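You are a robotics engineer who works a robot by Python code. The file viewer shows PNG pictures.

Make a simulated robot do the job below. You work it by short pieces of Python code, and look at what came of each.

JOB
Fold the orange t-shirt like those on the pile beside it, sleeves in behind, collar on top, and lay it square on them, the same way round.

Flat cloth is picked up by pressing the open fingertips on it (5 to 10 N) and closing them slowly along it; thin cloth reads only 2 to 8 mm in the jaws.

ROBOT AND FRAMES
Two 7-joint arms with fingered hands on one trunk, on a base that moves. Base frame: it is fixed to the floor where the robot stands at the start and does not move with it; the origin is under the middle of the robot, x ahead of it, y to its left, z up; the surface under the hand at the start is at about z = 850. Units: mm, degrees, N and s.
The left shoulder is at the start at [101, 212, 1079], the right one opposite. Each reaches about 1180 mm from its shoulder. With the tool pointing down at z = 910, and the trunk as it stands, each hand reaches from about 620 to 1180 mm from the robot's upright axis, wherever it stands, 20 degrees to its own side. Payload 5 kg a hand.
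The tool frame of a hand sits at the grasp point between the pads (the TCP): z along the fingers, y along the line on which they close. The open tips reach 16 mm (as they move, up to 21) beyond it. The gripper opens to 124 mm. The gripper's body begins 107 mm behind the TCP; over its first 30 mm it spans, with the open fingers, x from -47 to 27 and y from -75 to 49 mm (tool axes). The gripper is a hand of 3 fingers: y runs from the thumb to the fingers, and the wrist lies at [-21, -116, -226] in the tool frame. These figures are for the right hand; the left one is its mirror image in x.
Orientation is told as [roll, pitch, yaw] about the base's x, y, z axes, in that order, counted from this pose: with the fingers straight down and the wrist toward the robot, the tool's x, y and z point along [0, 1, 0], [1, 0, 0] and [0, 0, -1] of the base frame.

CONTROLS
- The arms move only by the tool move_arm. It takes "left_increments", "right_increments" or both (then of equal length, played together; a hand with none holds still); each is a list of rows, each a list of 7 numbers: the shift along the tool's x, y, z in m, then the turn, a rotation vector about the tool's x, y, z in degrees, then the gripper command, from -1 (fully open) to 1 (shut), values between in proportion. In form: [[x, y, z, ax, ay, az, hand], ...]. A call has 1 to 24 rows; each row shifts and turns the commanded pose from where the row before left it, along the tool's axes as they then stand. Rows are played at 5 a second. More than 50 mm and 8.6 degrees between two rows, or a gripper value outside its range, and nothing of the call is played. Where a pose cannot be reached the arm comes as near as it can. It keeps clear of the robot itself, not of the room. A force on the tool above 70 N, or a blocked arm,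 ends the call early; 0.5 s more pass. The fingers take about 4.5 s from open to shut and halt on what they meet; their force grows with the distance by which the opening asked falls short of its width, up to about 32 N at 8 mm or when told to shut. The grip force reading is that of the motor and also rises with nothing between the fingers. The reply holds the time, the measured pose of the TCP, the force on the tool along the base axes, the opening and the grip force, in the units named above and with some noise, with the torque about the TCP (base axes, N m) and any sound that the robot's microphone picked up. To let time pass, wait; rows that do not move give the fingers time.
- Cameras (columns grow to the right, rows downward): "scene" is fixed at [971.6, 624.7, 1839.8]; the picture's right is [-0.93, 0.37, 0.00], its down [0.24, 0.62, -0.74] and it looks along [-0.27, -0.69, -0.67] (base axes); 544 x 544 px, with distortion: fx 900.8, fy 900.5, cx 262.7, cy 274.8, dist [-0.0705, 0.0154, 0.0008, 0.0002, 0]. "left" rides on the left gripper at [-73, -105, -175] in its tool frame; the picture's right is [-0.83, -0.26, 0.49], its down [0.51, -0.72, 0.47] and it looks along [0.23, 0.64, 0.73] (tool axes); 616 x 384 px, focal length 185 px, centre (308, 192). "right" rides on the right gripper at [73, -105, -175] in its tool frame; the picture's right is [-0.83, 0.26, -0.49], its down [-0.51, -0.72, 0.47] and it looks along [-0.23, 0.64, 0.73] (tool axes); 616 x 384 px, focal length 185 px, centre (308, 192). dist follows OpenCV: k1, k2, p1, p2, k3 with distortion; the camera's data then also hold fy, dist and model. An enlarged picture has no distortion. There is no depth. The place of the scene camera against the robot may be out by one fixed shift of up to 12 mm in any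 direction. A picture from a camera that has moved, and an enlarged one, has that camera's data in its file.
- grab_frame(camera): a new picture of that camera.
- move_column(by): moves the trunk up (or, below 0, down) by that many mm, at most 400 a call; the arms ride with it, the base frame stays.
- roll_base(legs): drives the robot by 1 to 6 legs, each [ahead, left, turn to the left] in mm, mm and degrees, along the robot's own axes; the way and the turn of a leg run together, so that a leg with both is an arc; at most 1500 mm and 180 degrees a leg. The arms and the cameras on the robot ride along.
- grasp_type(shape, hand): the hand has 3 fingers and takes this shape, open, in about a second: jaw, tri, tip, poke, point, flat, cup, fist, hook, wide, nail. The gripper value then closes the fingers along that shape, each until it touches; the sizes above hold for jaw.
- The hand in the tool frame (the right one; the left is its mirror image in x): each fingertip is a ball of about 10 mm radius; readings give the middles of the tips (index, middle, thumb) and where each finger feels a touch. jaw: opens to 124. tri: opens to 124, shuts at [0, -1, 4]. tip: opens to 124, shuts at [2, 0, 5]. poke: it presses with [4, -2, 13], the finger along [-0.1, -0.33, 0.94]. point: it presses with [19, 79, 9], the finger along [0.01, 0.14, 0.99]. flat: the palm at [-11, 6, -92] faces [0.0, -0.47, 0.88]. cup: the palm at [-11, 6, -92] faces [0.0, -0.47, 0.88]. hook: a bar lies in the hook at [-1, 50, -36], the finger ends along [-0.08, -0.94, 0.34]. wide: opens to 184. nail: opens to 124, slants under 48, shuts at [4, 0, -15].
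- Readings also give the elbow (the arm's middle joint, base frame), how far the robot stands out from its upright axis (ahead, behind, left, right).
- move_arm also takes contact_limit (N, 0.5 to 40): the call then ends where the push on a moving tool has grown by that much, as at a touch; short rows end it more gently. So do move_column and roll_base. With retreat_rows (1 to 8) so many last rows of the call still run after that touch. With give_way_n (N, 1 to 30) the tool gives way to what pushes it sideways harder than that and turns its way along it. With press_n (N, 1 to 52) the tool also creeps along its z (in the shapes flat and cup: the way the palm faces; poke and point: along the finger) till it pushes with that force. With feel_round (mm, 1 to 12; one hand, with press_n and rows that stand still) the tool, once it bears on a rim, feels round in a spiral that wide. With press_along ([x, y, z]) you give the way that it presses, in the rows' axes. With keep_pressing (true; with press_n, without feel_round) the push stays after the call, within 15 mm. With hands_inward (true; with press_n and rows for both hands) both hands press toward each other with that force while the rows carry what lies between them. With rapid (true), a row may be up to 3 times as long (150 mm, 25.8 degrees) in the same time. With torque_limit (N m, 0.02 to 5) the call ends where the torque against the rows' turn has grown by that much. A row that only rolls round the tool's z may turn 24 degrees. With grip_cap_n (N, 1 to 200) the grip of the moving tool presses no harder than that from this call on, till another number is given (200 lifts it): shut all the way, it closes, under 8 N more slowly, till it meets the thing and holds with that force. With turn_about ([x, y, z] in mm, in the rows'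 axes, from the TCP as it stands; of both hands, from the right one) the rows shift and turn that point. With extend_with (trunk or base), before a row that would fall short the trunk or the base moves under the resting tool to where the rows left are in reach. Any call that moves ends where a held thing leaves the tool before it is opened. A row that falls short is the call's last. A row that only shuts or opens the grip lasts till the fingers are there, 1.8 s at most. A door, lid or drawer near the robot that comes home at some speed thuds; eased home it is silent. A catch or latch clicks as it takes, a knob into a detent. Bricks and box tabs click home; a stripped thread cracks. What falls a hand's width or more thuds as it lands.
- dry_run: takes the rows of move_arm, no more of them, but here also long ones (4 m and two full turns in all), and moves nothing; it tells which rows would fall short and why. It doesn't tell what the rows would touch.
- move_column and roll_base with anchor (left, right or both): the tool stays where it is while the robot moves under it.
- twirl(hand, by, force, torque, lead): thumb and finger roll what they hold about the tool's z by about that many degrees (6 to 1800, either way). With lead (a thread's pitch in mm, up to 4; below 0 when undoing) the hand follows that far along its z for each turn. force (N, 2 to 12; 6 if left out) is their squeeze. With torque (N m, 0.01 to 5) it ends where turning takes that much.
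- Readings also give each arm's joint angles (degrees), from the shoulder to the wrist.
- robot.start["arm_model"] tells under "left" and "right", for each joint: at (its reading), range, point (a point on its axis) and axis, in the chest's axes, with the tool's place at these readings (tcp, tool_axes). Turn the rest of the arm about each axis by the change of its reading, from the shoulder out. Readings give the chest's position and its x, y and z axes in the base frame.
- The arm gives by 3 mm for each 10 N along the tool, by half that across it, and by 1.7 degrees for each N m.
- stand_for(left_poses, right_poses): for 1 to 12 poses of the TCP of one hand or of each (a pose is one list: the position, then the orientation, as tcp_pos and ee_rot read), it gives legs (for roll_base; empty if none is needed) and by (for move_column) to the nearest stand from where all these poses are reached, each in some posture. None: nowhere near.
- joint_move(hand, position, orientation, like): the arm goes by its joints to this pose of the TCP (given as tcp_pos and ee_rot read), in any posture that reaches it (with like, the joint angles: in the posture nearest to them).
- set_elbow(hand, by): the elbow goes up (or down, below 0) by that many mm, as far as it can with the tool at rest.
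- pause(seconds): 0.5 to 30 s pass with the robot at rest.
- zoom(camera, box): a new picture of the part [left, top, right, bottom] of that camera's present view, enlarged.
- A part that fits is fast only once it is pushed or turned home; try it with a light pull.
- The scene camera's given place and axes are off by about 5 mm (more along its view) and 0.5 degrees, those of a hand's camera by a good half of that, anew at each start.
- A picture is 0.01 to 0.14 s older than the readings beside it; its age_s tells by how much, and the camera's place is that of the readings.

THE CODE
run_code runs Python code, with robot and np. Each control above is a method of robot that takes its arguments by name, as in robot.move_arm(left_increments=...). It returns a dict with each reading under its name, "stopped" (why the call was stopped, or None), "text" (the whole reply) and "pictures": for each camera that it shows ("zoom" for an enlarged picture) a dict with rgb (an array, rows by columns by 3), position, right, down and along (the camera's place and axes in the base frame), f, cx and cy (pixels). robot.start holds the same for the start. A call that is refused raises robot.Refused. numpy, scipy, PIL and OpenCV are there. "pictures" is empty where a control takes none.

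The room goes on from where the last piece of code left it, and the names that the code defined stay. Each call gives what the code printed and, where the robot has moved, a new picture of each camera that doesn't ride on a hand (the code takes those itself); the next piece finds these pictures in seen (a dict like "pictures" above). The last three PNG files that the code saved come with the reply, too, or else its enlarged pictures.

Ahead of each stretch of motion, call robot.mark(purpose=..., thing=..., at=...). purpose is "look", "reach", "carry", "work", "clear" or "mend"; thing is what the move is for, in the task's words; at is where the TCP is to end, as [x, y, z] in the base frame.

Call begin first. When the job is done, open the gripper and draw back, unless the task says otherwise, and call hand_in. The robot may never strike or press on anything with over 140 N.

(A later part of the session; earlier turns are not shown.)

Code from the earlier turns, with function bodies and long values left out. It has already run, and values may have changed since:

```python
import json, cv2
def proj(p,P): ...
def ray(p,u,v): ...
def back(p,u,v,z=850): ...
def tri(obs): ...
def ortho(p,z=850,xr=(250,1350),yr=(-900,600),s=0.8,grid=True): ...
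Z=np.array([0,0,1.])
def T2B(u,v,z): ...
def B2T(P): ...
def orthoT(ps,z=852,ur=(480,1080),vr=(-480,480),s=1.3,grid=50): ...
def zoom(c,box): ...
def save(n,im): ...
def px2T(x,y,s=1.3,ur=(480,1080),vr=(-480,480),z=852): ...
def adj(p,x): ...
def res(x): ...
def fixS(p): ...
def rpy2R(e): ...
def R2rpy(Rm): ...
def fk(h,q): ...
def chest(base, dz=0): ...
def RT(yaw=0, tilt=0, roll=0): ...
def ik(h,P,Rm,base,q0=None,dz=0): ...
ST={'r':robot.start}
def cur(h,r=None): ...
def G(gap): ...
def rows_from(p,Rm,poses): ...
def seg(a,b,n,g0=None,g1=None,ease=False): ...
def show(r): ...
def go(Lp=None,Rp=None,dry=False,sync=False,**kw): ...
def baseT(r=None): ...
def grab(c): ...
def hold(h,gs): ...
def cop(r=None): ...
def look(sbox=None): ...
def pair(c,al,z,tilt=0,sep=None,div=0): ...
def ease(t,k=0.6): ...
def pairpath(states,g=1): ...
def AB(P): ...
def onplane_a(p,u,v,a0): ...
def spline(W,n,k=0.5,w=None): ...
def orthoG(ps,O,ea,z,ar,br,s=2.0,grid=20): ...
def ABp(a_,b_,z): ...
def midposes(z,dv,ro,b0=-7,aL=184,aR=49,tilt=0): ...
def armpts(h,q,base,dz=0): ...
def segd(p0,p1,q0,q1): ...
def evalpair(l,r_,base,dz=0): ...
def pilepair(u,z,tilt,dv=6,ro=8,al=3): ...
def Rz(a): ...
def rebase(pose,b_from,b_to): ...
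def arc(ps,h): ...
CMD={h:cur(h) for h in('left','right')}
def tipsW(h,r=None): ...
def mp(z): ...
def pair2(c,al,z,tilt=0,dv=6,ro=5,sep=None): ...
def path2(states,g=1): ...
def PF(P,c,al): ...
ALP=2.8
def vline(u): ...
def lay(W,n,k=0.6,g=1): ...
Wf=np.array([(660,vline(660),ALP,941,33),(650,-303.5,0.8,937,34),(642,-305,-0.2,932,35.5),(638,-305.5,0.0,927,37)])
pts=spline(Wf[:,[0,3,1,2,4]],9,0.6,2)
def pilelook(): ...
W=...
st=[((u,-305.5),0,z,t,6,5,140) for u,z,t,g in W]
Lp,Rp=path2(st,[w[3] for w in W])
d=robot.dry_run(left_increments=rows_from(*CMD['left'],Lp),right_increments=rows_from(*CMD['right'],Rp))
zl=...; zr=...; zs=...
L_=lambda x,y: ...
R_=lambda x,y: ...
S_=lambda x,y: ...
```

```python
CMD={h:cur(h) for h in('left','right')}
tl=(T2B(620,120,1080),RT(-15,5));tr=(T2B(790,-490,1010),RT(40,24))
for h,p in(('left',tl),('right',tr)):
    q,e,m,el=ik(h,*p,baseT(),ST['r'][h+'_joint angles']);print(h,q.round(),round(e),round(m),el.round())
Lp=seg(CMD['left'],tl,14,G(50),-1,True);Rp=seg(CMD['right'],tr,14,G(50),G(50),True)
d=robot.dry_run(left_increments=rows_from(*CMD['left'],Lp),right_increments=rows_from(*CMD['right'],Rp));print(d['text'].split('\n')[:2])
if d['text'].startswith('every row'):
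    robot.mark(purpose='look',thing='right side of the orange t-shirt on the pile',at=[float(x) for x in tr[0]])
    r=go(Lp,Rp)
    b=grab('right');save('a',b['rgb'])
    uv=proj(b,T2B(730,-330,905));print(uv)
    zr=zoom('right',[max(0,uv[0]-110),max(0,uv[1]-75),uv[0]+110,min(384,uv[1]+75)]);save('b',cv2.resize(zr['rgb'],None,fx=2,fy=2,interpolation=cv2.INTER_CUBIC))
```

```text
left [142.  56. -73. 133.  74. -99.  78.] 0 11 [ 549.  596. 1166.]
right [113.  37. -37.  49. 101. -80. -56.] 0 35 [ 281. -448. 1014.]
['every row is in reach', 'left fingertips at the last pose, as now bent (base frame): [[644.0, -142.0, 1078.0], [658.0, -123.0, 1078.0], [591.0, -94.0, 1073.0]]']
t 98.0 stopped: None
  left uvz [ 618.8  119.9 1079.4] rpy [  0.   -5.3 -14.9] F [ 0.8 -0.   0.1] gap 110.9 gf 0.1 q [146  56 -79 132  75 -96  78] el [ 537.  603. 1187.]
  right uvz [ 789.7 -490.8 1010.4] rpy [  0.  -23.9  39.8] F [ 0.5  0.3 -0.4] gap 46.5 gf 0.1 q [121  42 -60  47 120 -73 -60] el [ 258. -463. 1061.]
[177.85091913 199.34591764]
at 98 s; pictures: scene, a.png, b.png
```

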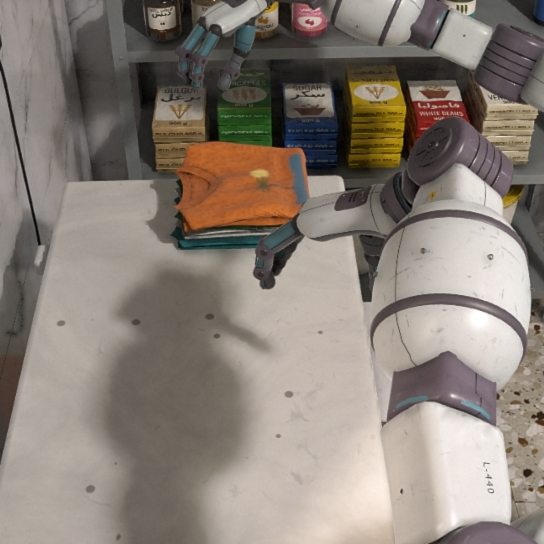

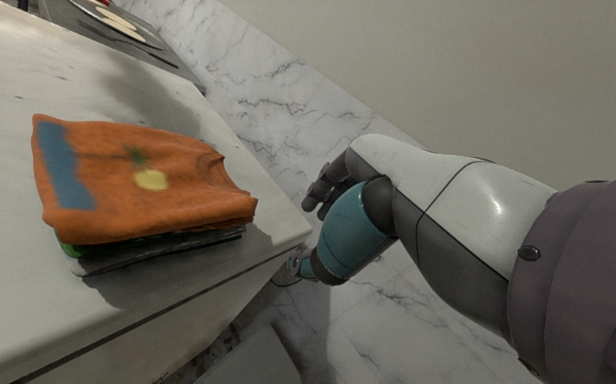

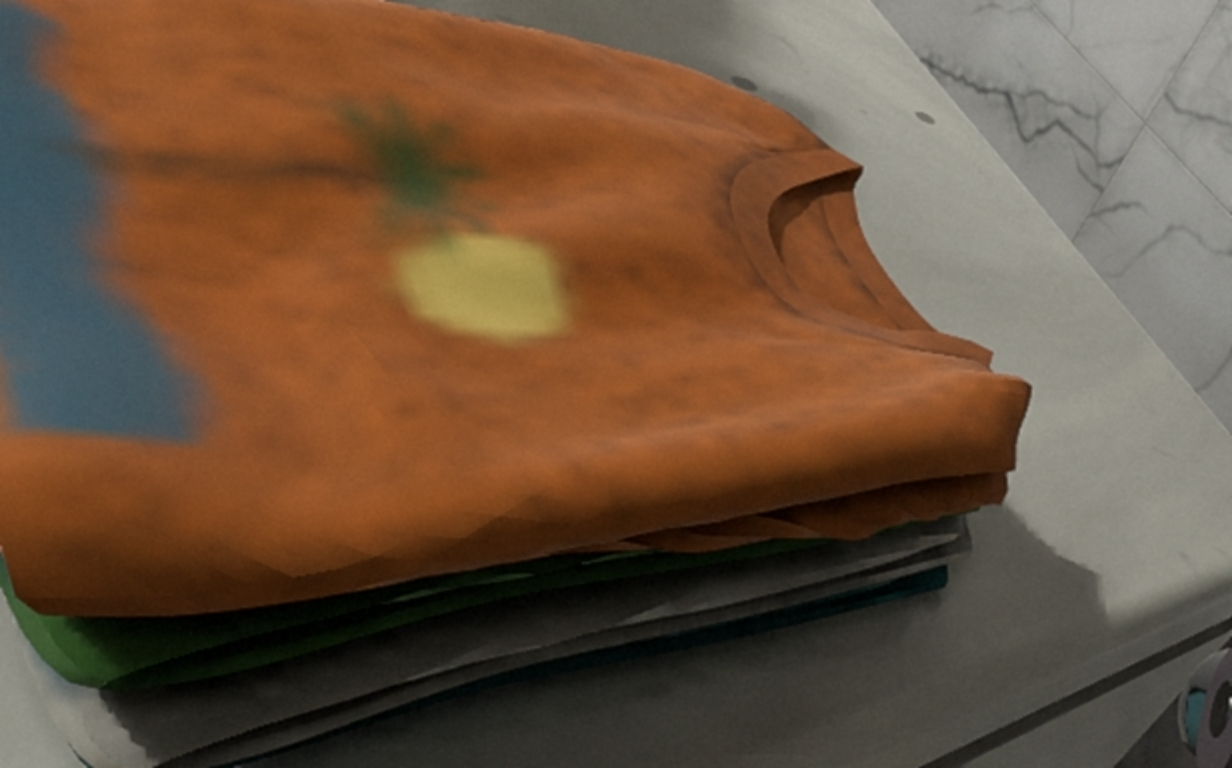

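```python
z2_=zoom('right',[160,185,265,251]);im=np.clip((z2_['rgb']/255.)**0.65*255,0,255).astype(np.uint8);save('a',cv2.resize(im,None,fx=2,fy=2,interpolation=cv2.INTER_CUBIC))
zs2=fixS(zoom('scene',[155,125,315,285]))
X,e=tri([(zs2,225/2,148/2),(zr,1030/2,385/2)]);print('right shoulder',B2T(X).round(),e)
X,e=tri([(zs2,139/2,316/2),(zr,992/2,351/2)]);print('right tip',B2T(X).round(),e)
for n,p,z in(('peek',(865,540),912),('peek2',(700,552),912),('hem corner',(1007,503),910),('green corner',(965,515),895)): print(n,B2T(back(zr,p[0]/2,p[1]/2,z)).round())
```

```text
right shoulder [ 822. -380.  947.] [0.4, 0.4]
right tip [ 844. -340.  923.] [0.1, 0.1]
peek [ 768. -402.  912.]
peek2 [ 727. -395.  912.]
hem corner [ 821. -398.  910.]
green corner [ 817. -390.  895.]
at 98 s; pictures: a.png
```

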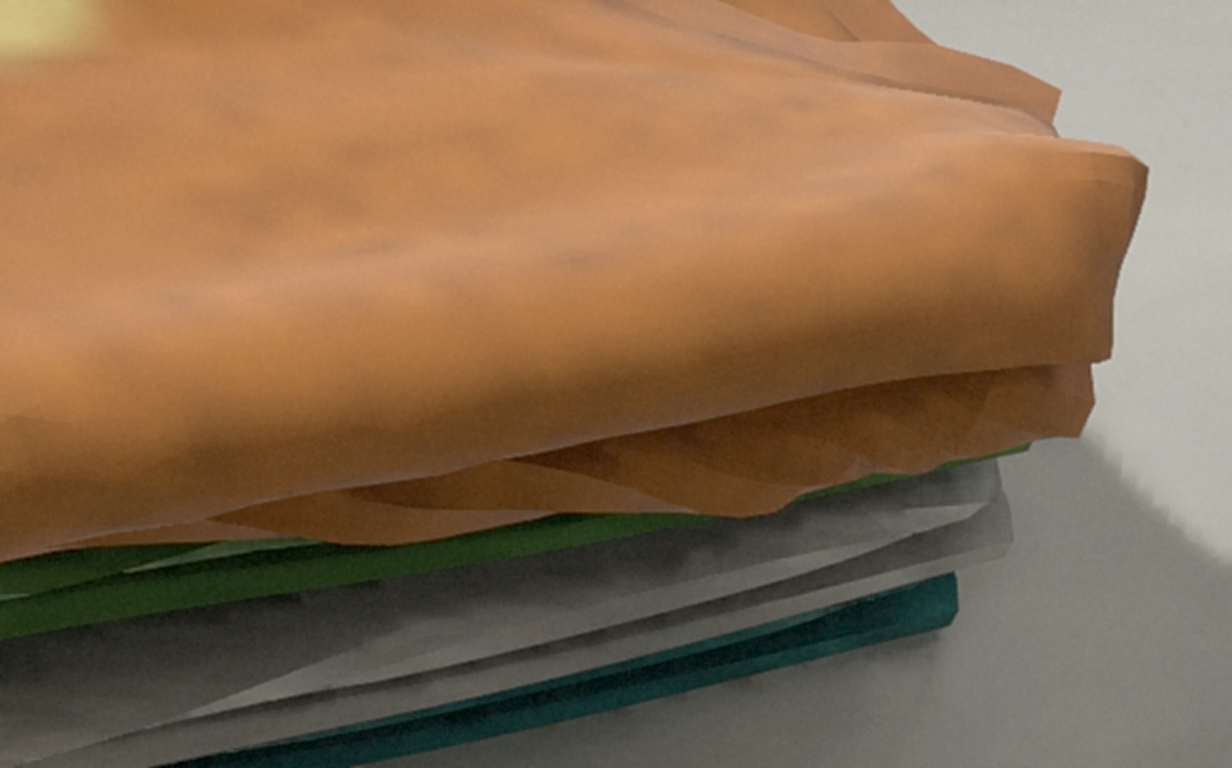

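```python
robot.mark(purpose='work',thing='orange t-shirt: pat its right edge flat',at=[float(x) for x in T2B(740,-350,870)])
r=robot.grasp_type(shape='flat',hand='right');ST['r']=r;show(r);print(r['right_fingertips'])
CMD['right']=cur('right')
n=np.array([0,-0.47,0.88]);n/=np.linalg.norm(n);palm=np.array([-11,6,-92.])
print([round((np.array(t)-palm)@n,1) for t in r['right_fingertips']])
b=grab('right');save('a',b['rgb']);zs3=zoom('scene',[150,0,400,160]);save('b',zs3['rgb'])
```

```text
t 99.2 stopped: None
  left uvz [ 618.9  119.5 1079.4] rpy [  0.1  -5.3 -14.8] F [0.3 0.  0.1] gap 121.1 gf 0.1 q [146  56 -79 132  75 -96  79] el [ 537.  603. 1187.]
  right uvz [ 789.7 -490.8 1010.4] rpy [ -0.  -23.8  39.8] F [0.7 0.3 0. ] gap 119.0 gf 0.0 q [121  42 -60  47 120 -72 -59] el [ 258. -463. 1061.]
[[16.4, 115.6, -27.2], [-15.0, 123.1, -14.4], [54.4, 66.1, -56.3]]
[np.float64(5.5), np.float64(13.3), np.float64(3.2)]
at 99 s; pictures: scene, a.png, b.png
```

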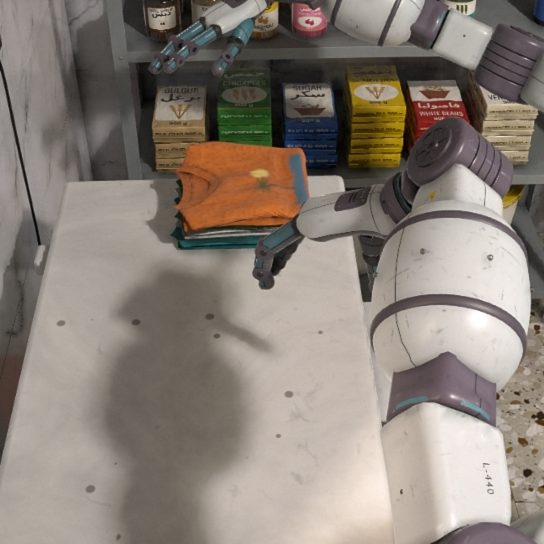

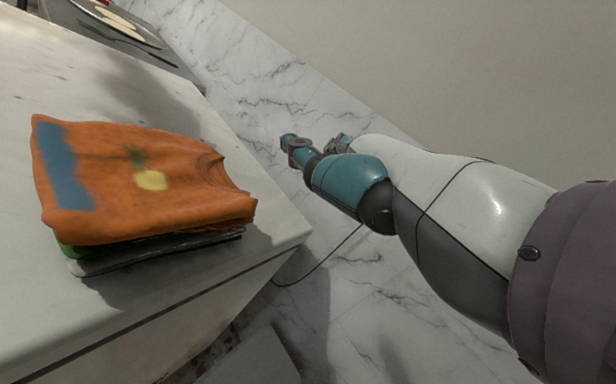

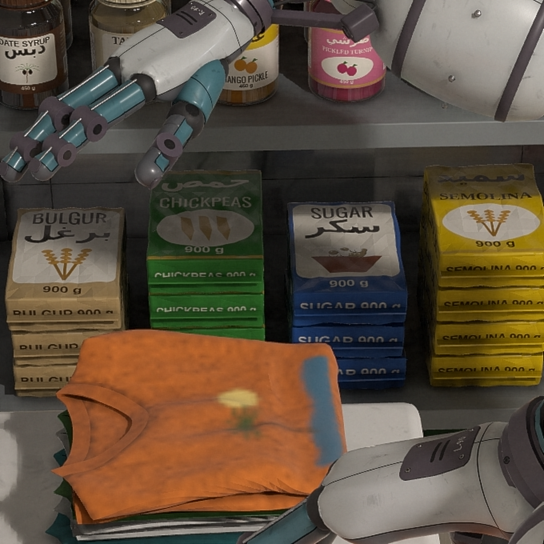

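```python
Rpat=RT(2,32);tipm=np.array(r['right_fingertips'][1])
def patpose(zt): return (T2B(810,-366,zt)-Rpat@tipm,Rpat)
hp=patpose(985)
for nme,pt in(('palm',palm),('index',r['right_fingertips'][0]),('thumb',r['right_fingertips'][2]),('cam',[73,-105,-175]),('wrist',[-21,-116,-226]),('tcp',[0,0,0])): print(nme,B2T(hp[0]+Rpat@np.array(pt)).round())
q,e,m,el=ik('right',*patpose(915),baseT(),ST['r']['right_joint angles']);print(q.round(),e,m,el.round())
Rp=arc(seg(CMD['right'],hp,12,-1,-1,True),15)
d=robot.dry_run(right_increments=rows_from(*CMD['right'],Rp+seg(hp,patpose(915),4,-1,-1)));print(d['text'].split('\n')[:2])
if d['text'].startswith('every row'):
    r=go(None,Rp)
    zs3=zoom('scene',[150,80,400,280]);save('b',zs3['rgb'])
```

```text
palm [ 670. -367.  989.]
index [ 796. -335.  992.]
thumb [ 737. -299.  990.]
cam [ 529. -288. 1000.]
wrist [ 496. -383. 1038.]
tcp [ 713. -354.  908.]
[ 80.  57. -43. 109.  41. -37.  29.] 0.0021162601167585304 35.45976078775165 [  74. -496.  892.]
['every row is in reach', 'right fingertips at the last pose, as now bent (base frame): [[618.0, -603.0, 923.0], [620.0, -637.0, 915.0], [578.0, -548.0, 921.0]]']
t 102.1 stopped: None
  left uvz [ 618.9  119.2 1079.5] rpy [  0.1  -5.3 -14.8] F [ 0.5 -0.  -0.2] gap 121.1 gf 0.1 q [146  56 -80 132  75 -96  79] el [ 537.  603. 1187.]
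  right uvz [ 713.2 -354.7  907.4] rpy [ -0.1 -32.2   2.2] F [ 1.4  1.1 -1. ] gap 0.0 gf 0.1 q [105  64 -69 109  44 -33  41] el [  77. -524. 1004.]
at 102 s; pictures: scene, b.png
```

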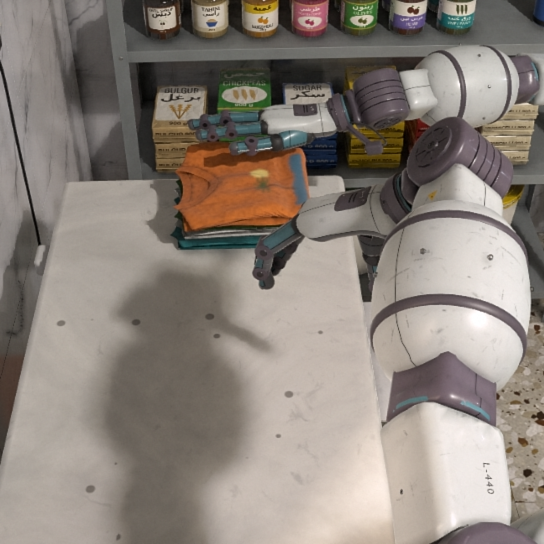

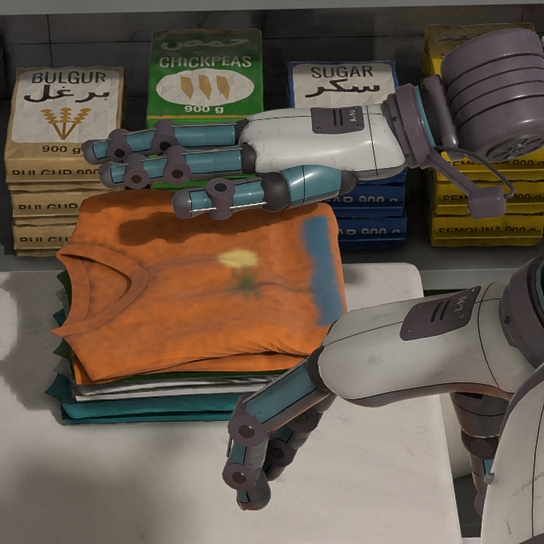

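```python
robot.mark(purpose='work',thing='orange t-shirt: pat its right edge flat',at=[float(x) for x in patpose(925)[0]])
r=go(None,seg(CMD['right'],patpose(921),14,-1,-1),contact_limit=5,sync=True)
print('middle tip',B2T(tipsW('right')[1]).round(1));cop()
zs3=zoom('scene',[150,100,350,280]);save('b',cv2.resize(zs3['rgb'],None,fx=1.6,fy=1.6,interpolation=cv2.INTER_CUBIC))
```

```text
t 105.6 stopped: stopped in row 14 (right hand): the force on the tool changed by as much as was asked; the commanded pose now lies on the row's line, as far along as the tool got
  left uvz [ 618.4  119.5 1079.8] rpy [  0.1  -5.3 -14.8] F [ 0.4  0.1 -0.1] gap 121.1 gf 0.1 q [146  56 -79 132  75 -96  79] el [ 537.  603. 1187.]
  right uvz [ 713.3 -354.4  849.2] rpy [ -0.  -31.9   2.2] F [1.5 1.2 1.1] gap 0.0 gf 0.0 q [ 99  63 -68 108  37 -30  44] el [  75. -520.  977.]
middle tip [ 813.  -365.6  938.1]
at 106 s; pictures: scene, b.png
```

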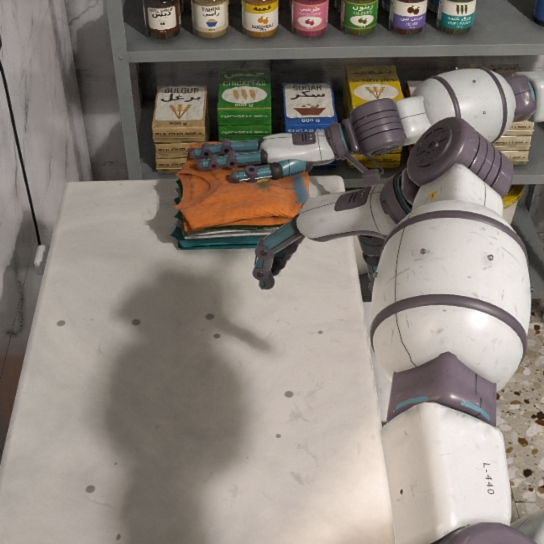

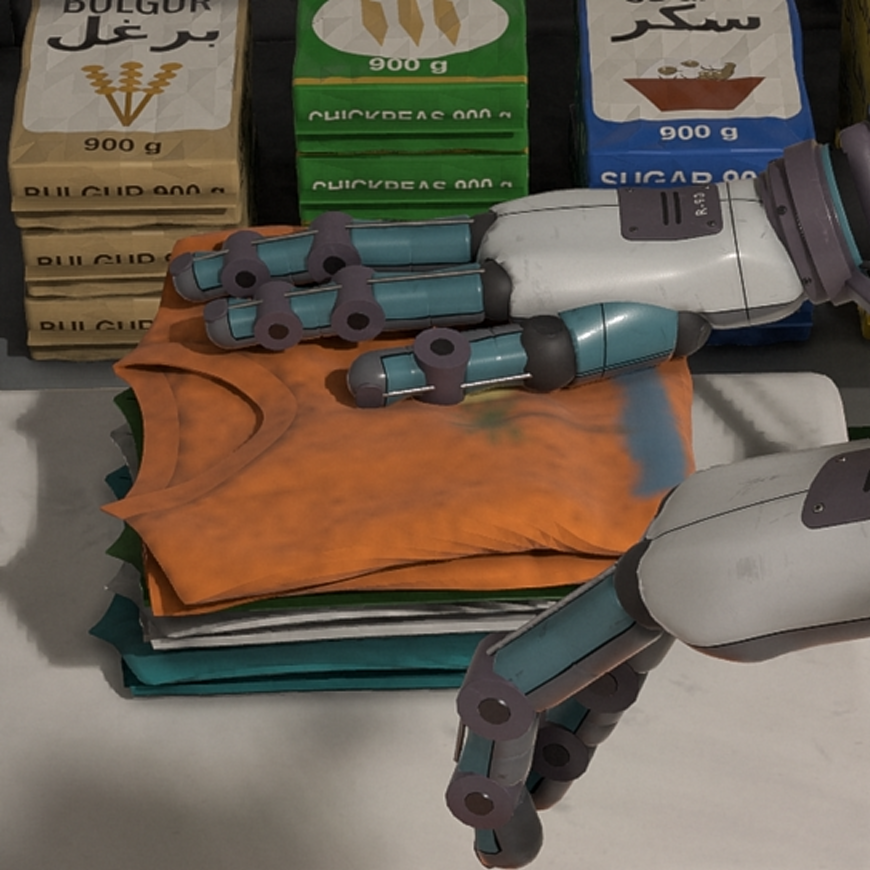

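```python
p0,R0_=CMD['right'];piv=T2B(640,-354,925)
Rn=RT(2,26.5);pn=piv+Rn@R0_.T@(p0-piv)
r=go(None,seg(CMD['right'],(pn,Rn),7,-1,-1),contact_limit=6,sync=True)
print('middle tip',B2T(tipsW('right')[1]).round(1),r['right_wrist_torque'])
robot.mark(purpose='clear',thing='orange t-shirt',at=[float(x) for x in T2B(600,-420,1040)])
p0,R0_=CMD['right']
up=(p0+Z*55,R0_);end=(T2B(610,-410,1050),RT(0,12))
Rp=seg(CMD['right'],up,5,-1,-1)+seg(up,end,9,-1,-1)
d=robot.dry_run(right_increments=rows_from(*CMD['right'],Rp));print(d['text'].split('\n')[:1])
r=go(None,Rp,sync=True)
zs4=fixS(zoom('scene',[155,125,315,285]));save('b',cv2.resize(zs4['rgb'],None,fx=2,fy=2,interpolation=cv2.INTER_CUBIC))
b=grab('right');uv=proj(b,T2B(730,-300,925));zr=zoom('right',[max(0,uv[0]-110),max(0,uv[1]-75),uv[0]+110,min(384,uv[1]+75)]);save('a',cv2.resize(zr['rgb'],None,fx=2,fy=2,interpolation=cv2.INTER_CUBIC))
```

```text
t 107.8 stopped: None
  left uvz [ 618.4  119.6 1079.8] rpy [  0.1  -5.3 -14.8] F [0.6 0.1 0. ] gap 121.1 gf 0.0 q [146  56 -80 132  75 -96  79] el [ 537.  603. 1187.]
  right uvz [ 706.3 -354.3  844.1] rpy [  0.3 -26.9   2. ] F [1.5 1.9 5. ] gap 0.0 gf 0.2 q [102  63 -70 107  45 -34  39] el [  81. -521.  988.]
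middle tip [ 813.3 -365.7  924. ] [0.02, -0.06, -0.07]
['every row is in reach']
t 111.2 stopped: None
  left uvz [ 619.3  119.3 1079.2] rpy [  0.1  -5.3 -14.8] F [ 0.5 -0.   0. ] gap 121.1 gf 0.1 q [146  56 -80 132  75 -96  79] el [ 537.  603. 1187.]
  right uvz [ 610.6 -409.  1047.3] rpy [ -0.4 -11.9  -0.2] F [ 0.8  0.2 -0.7] gap 0.0 gf 0.0 q [123  68 -65 107  78 -65  21] el [  51. -534. 1083.]
at 111 s; pictures: scene, b.png, a.png
```

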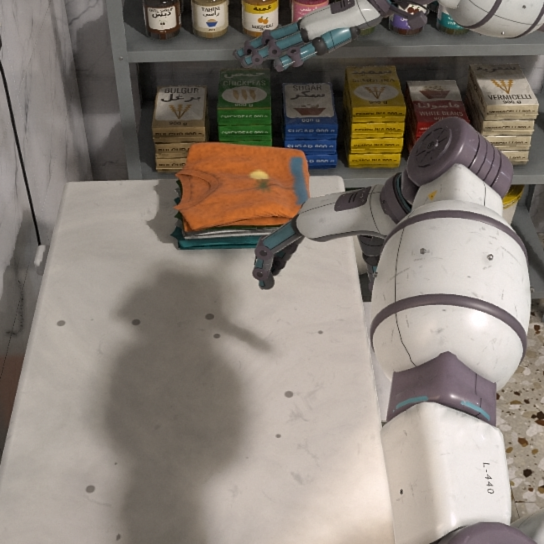

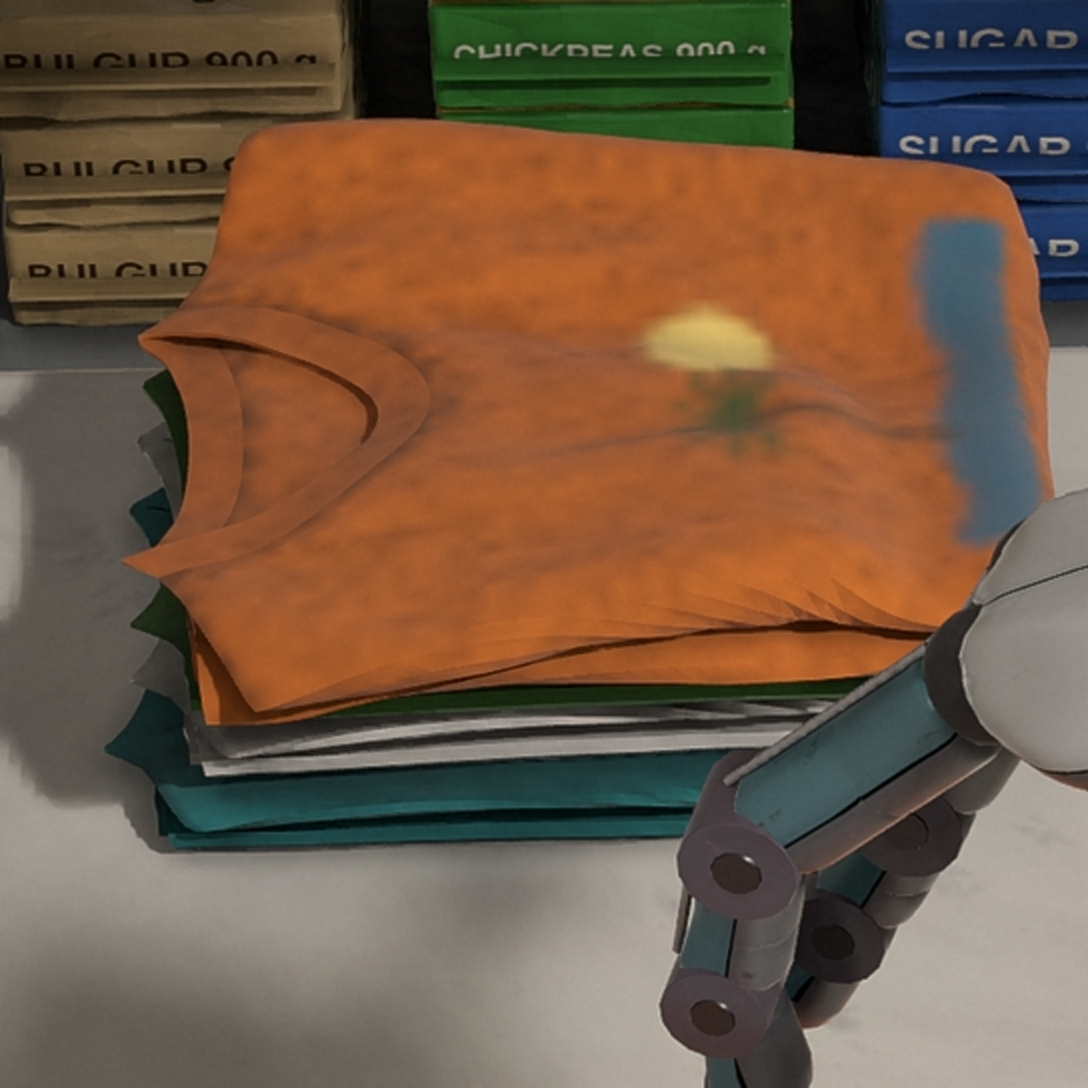

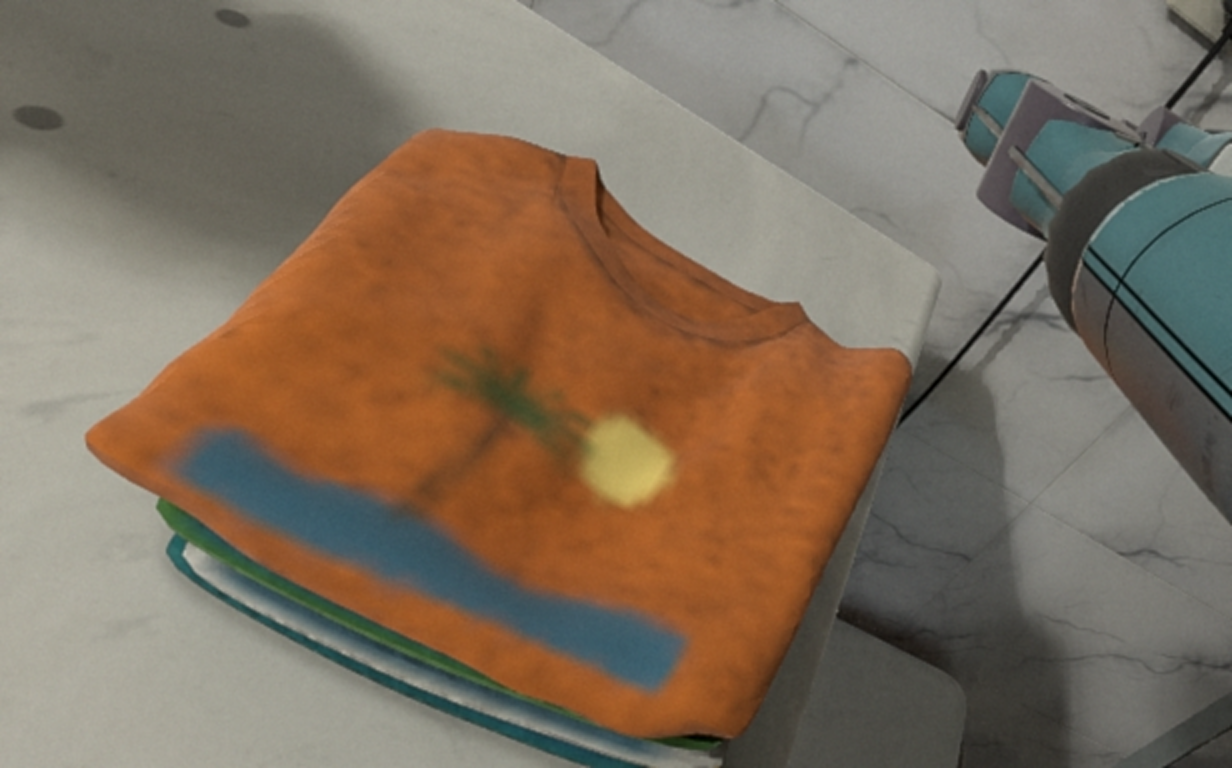

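```python
R_=lambda x,y:(zr,x/2,y/2);S_=lambda x,y:(zs4,x/2,y/2)
for n,o in (('right tip',[S_(138,338),R_(799,303)]),('left tip',[S_(122,562),R_(596,161)]),('right shoulder',[S_(247,138),R_(900,352)]),('sun',[S_(708,338),R_(626,461)]),('near-right',[S_(1005,183),R_(740,733)]),('left shoulder',[S_(255,708),R_(432,130)])):
    X,e=tri(o);print(n,B2T(X).round(),e)
print('near-left',B2T(back(zr,43,220,935)).round())
Sa=robot.start['pictures']['scene']['rgb'];Sb=grab('scene')['rgb']
save('a',cv2.resize(np.hstack([Sa,Sb]),None,fx=1.2,fy=1.2))
save('b',orthoT(zr,z=930,ur=(580,900),vr=(-440,-160),s=2.2,grid=20))
```

```text
right tip [ 844. -341.  915.] [0.1, 0.1]
left tip [ 840. -234.  926.] [0.4, 0.4]
right shoulder [ 817. -390.  943.] [0.8, 0.8]
sun [ 697. -318.  931.] [1.0, 1.0]
near-right [ 622. -388.  932.] [2.0, 2.0]
left shoulder [ 805. -182.  922.] [0.2, 0.2]
near-left [ 617. -209.  935.]
at 111 s; pictures: a.png, b.png
```

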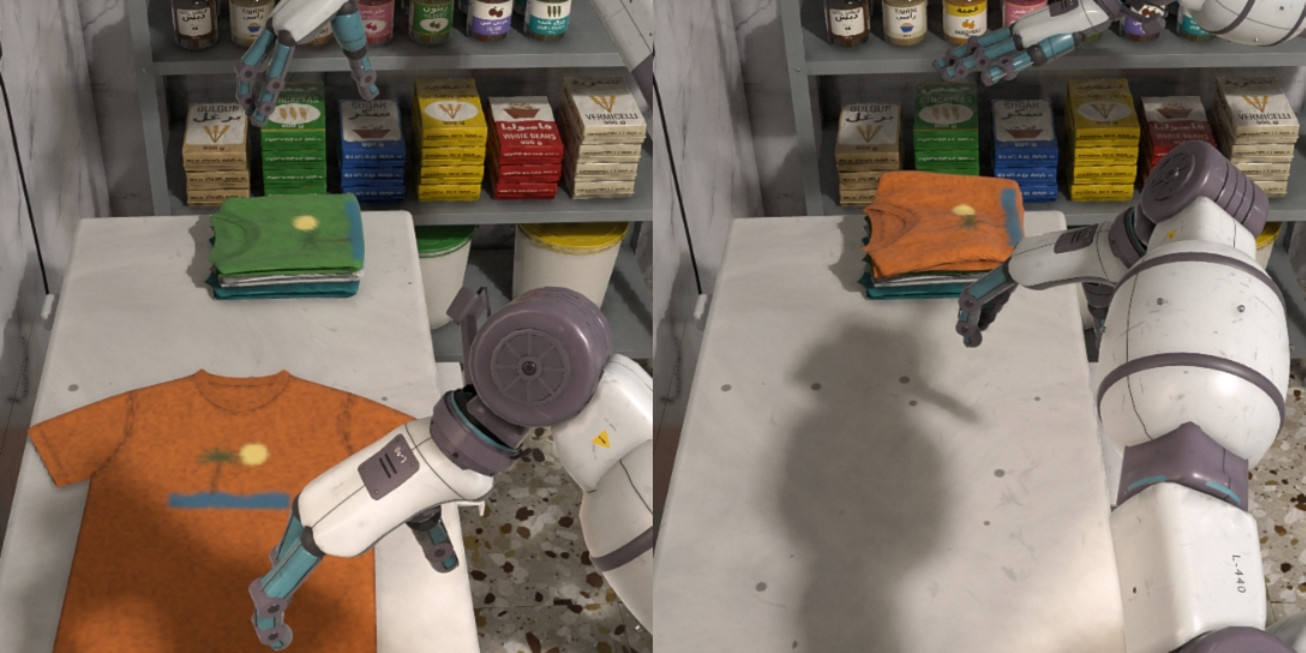

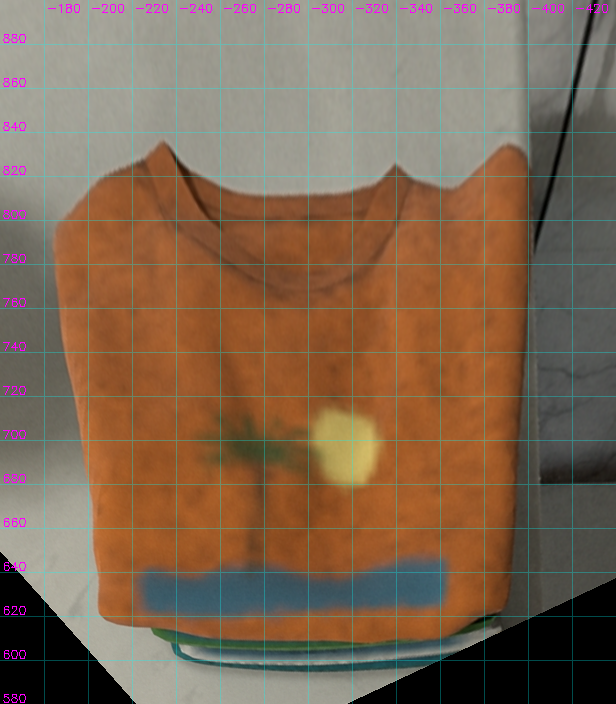

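Request:
hand_in()

```text
Handed in.
```

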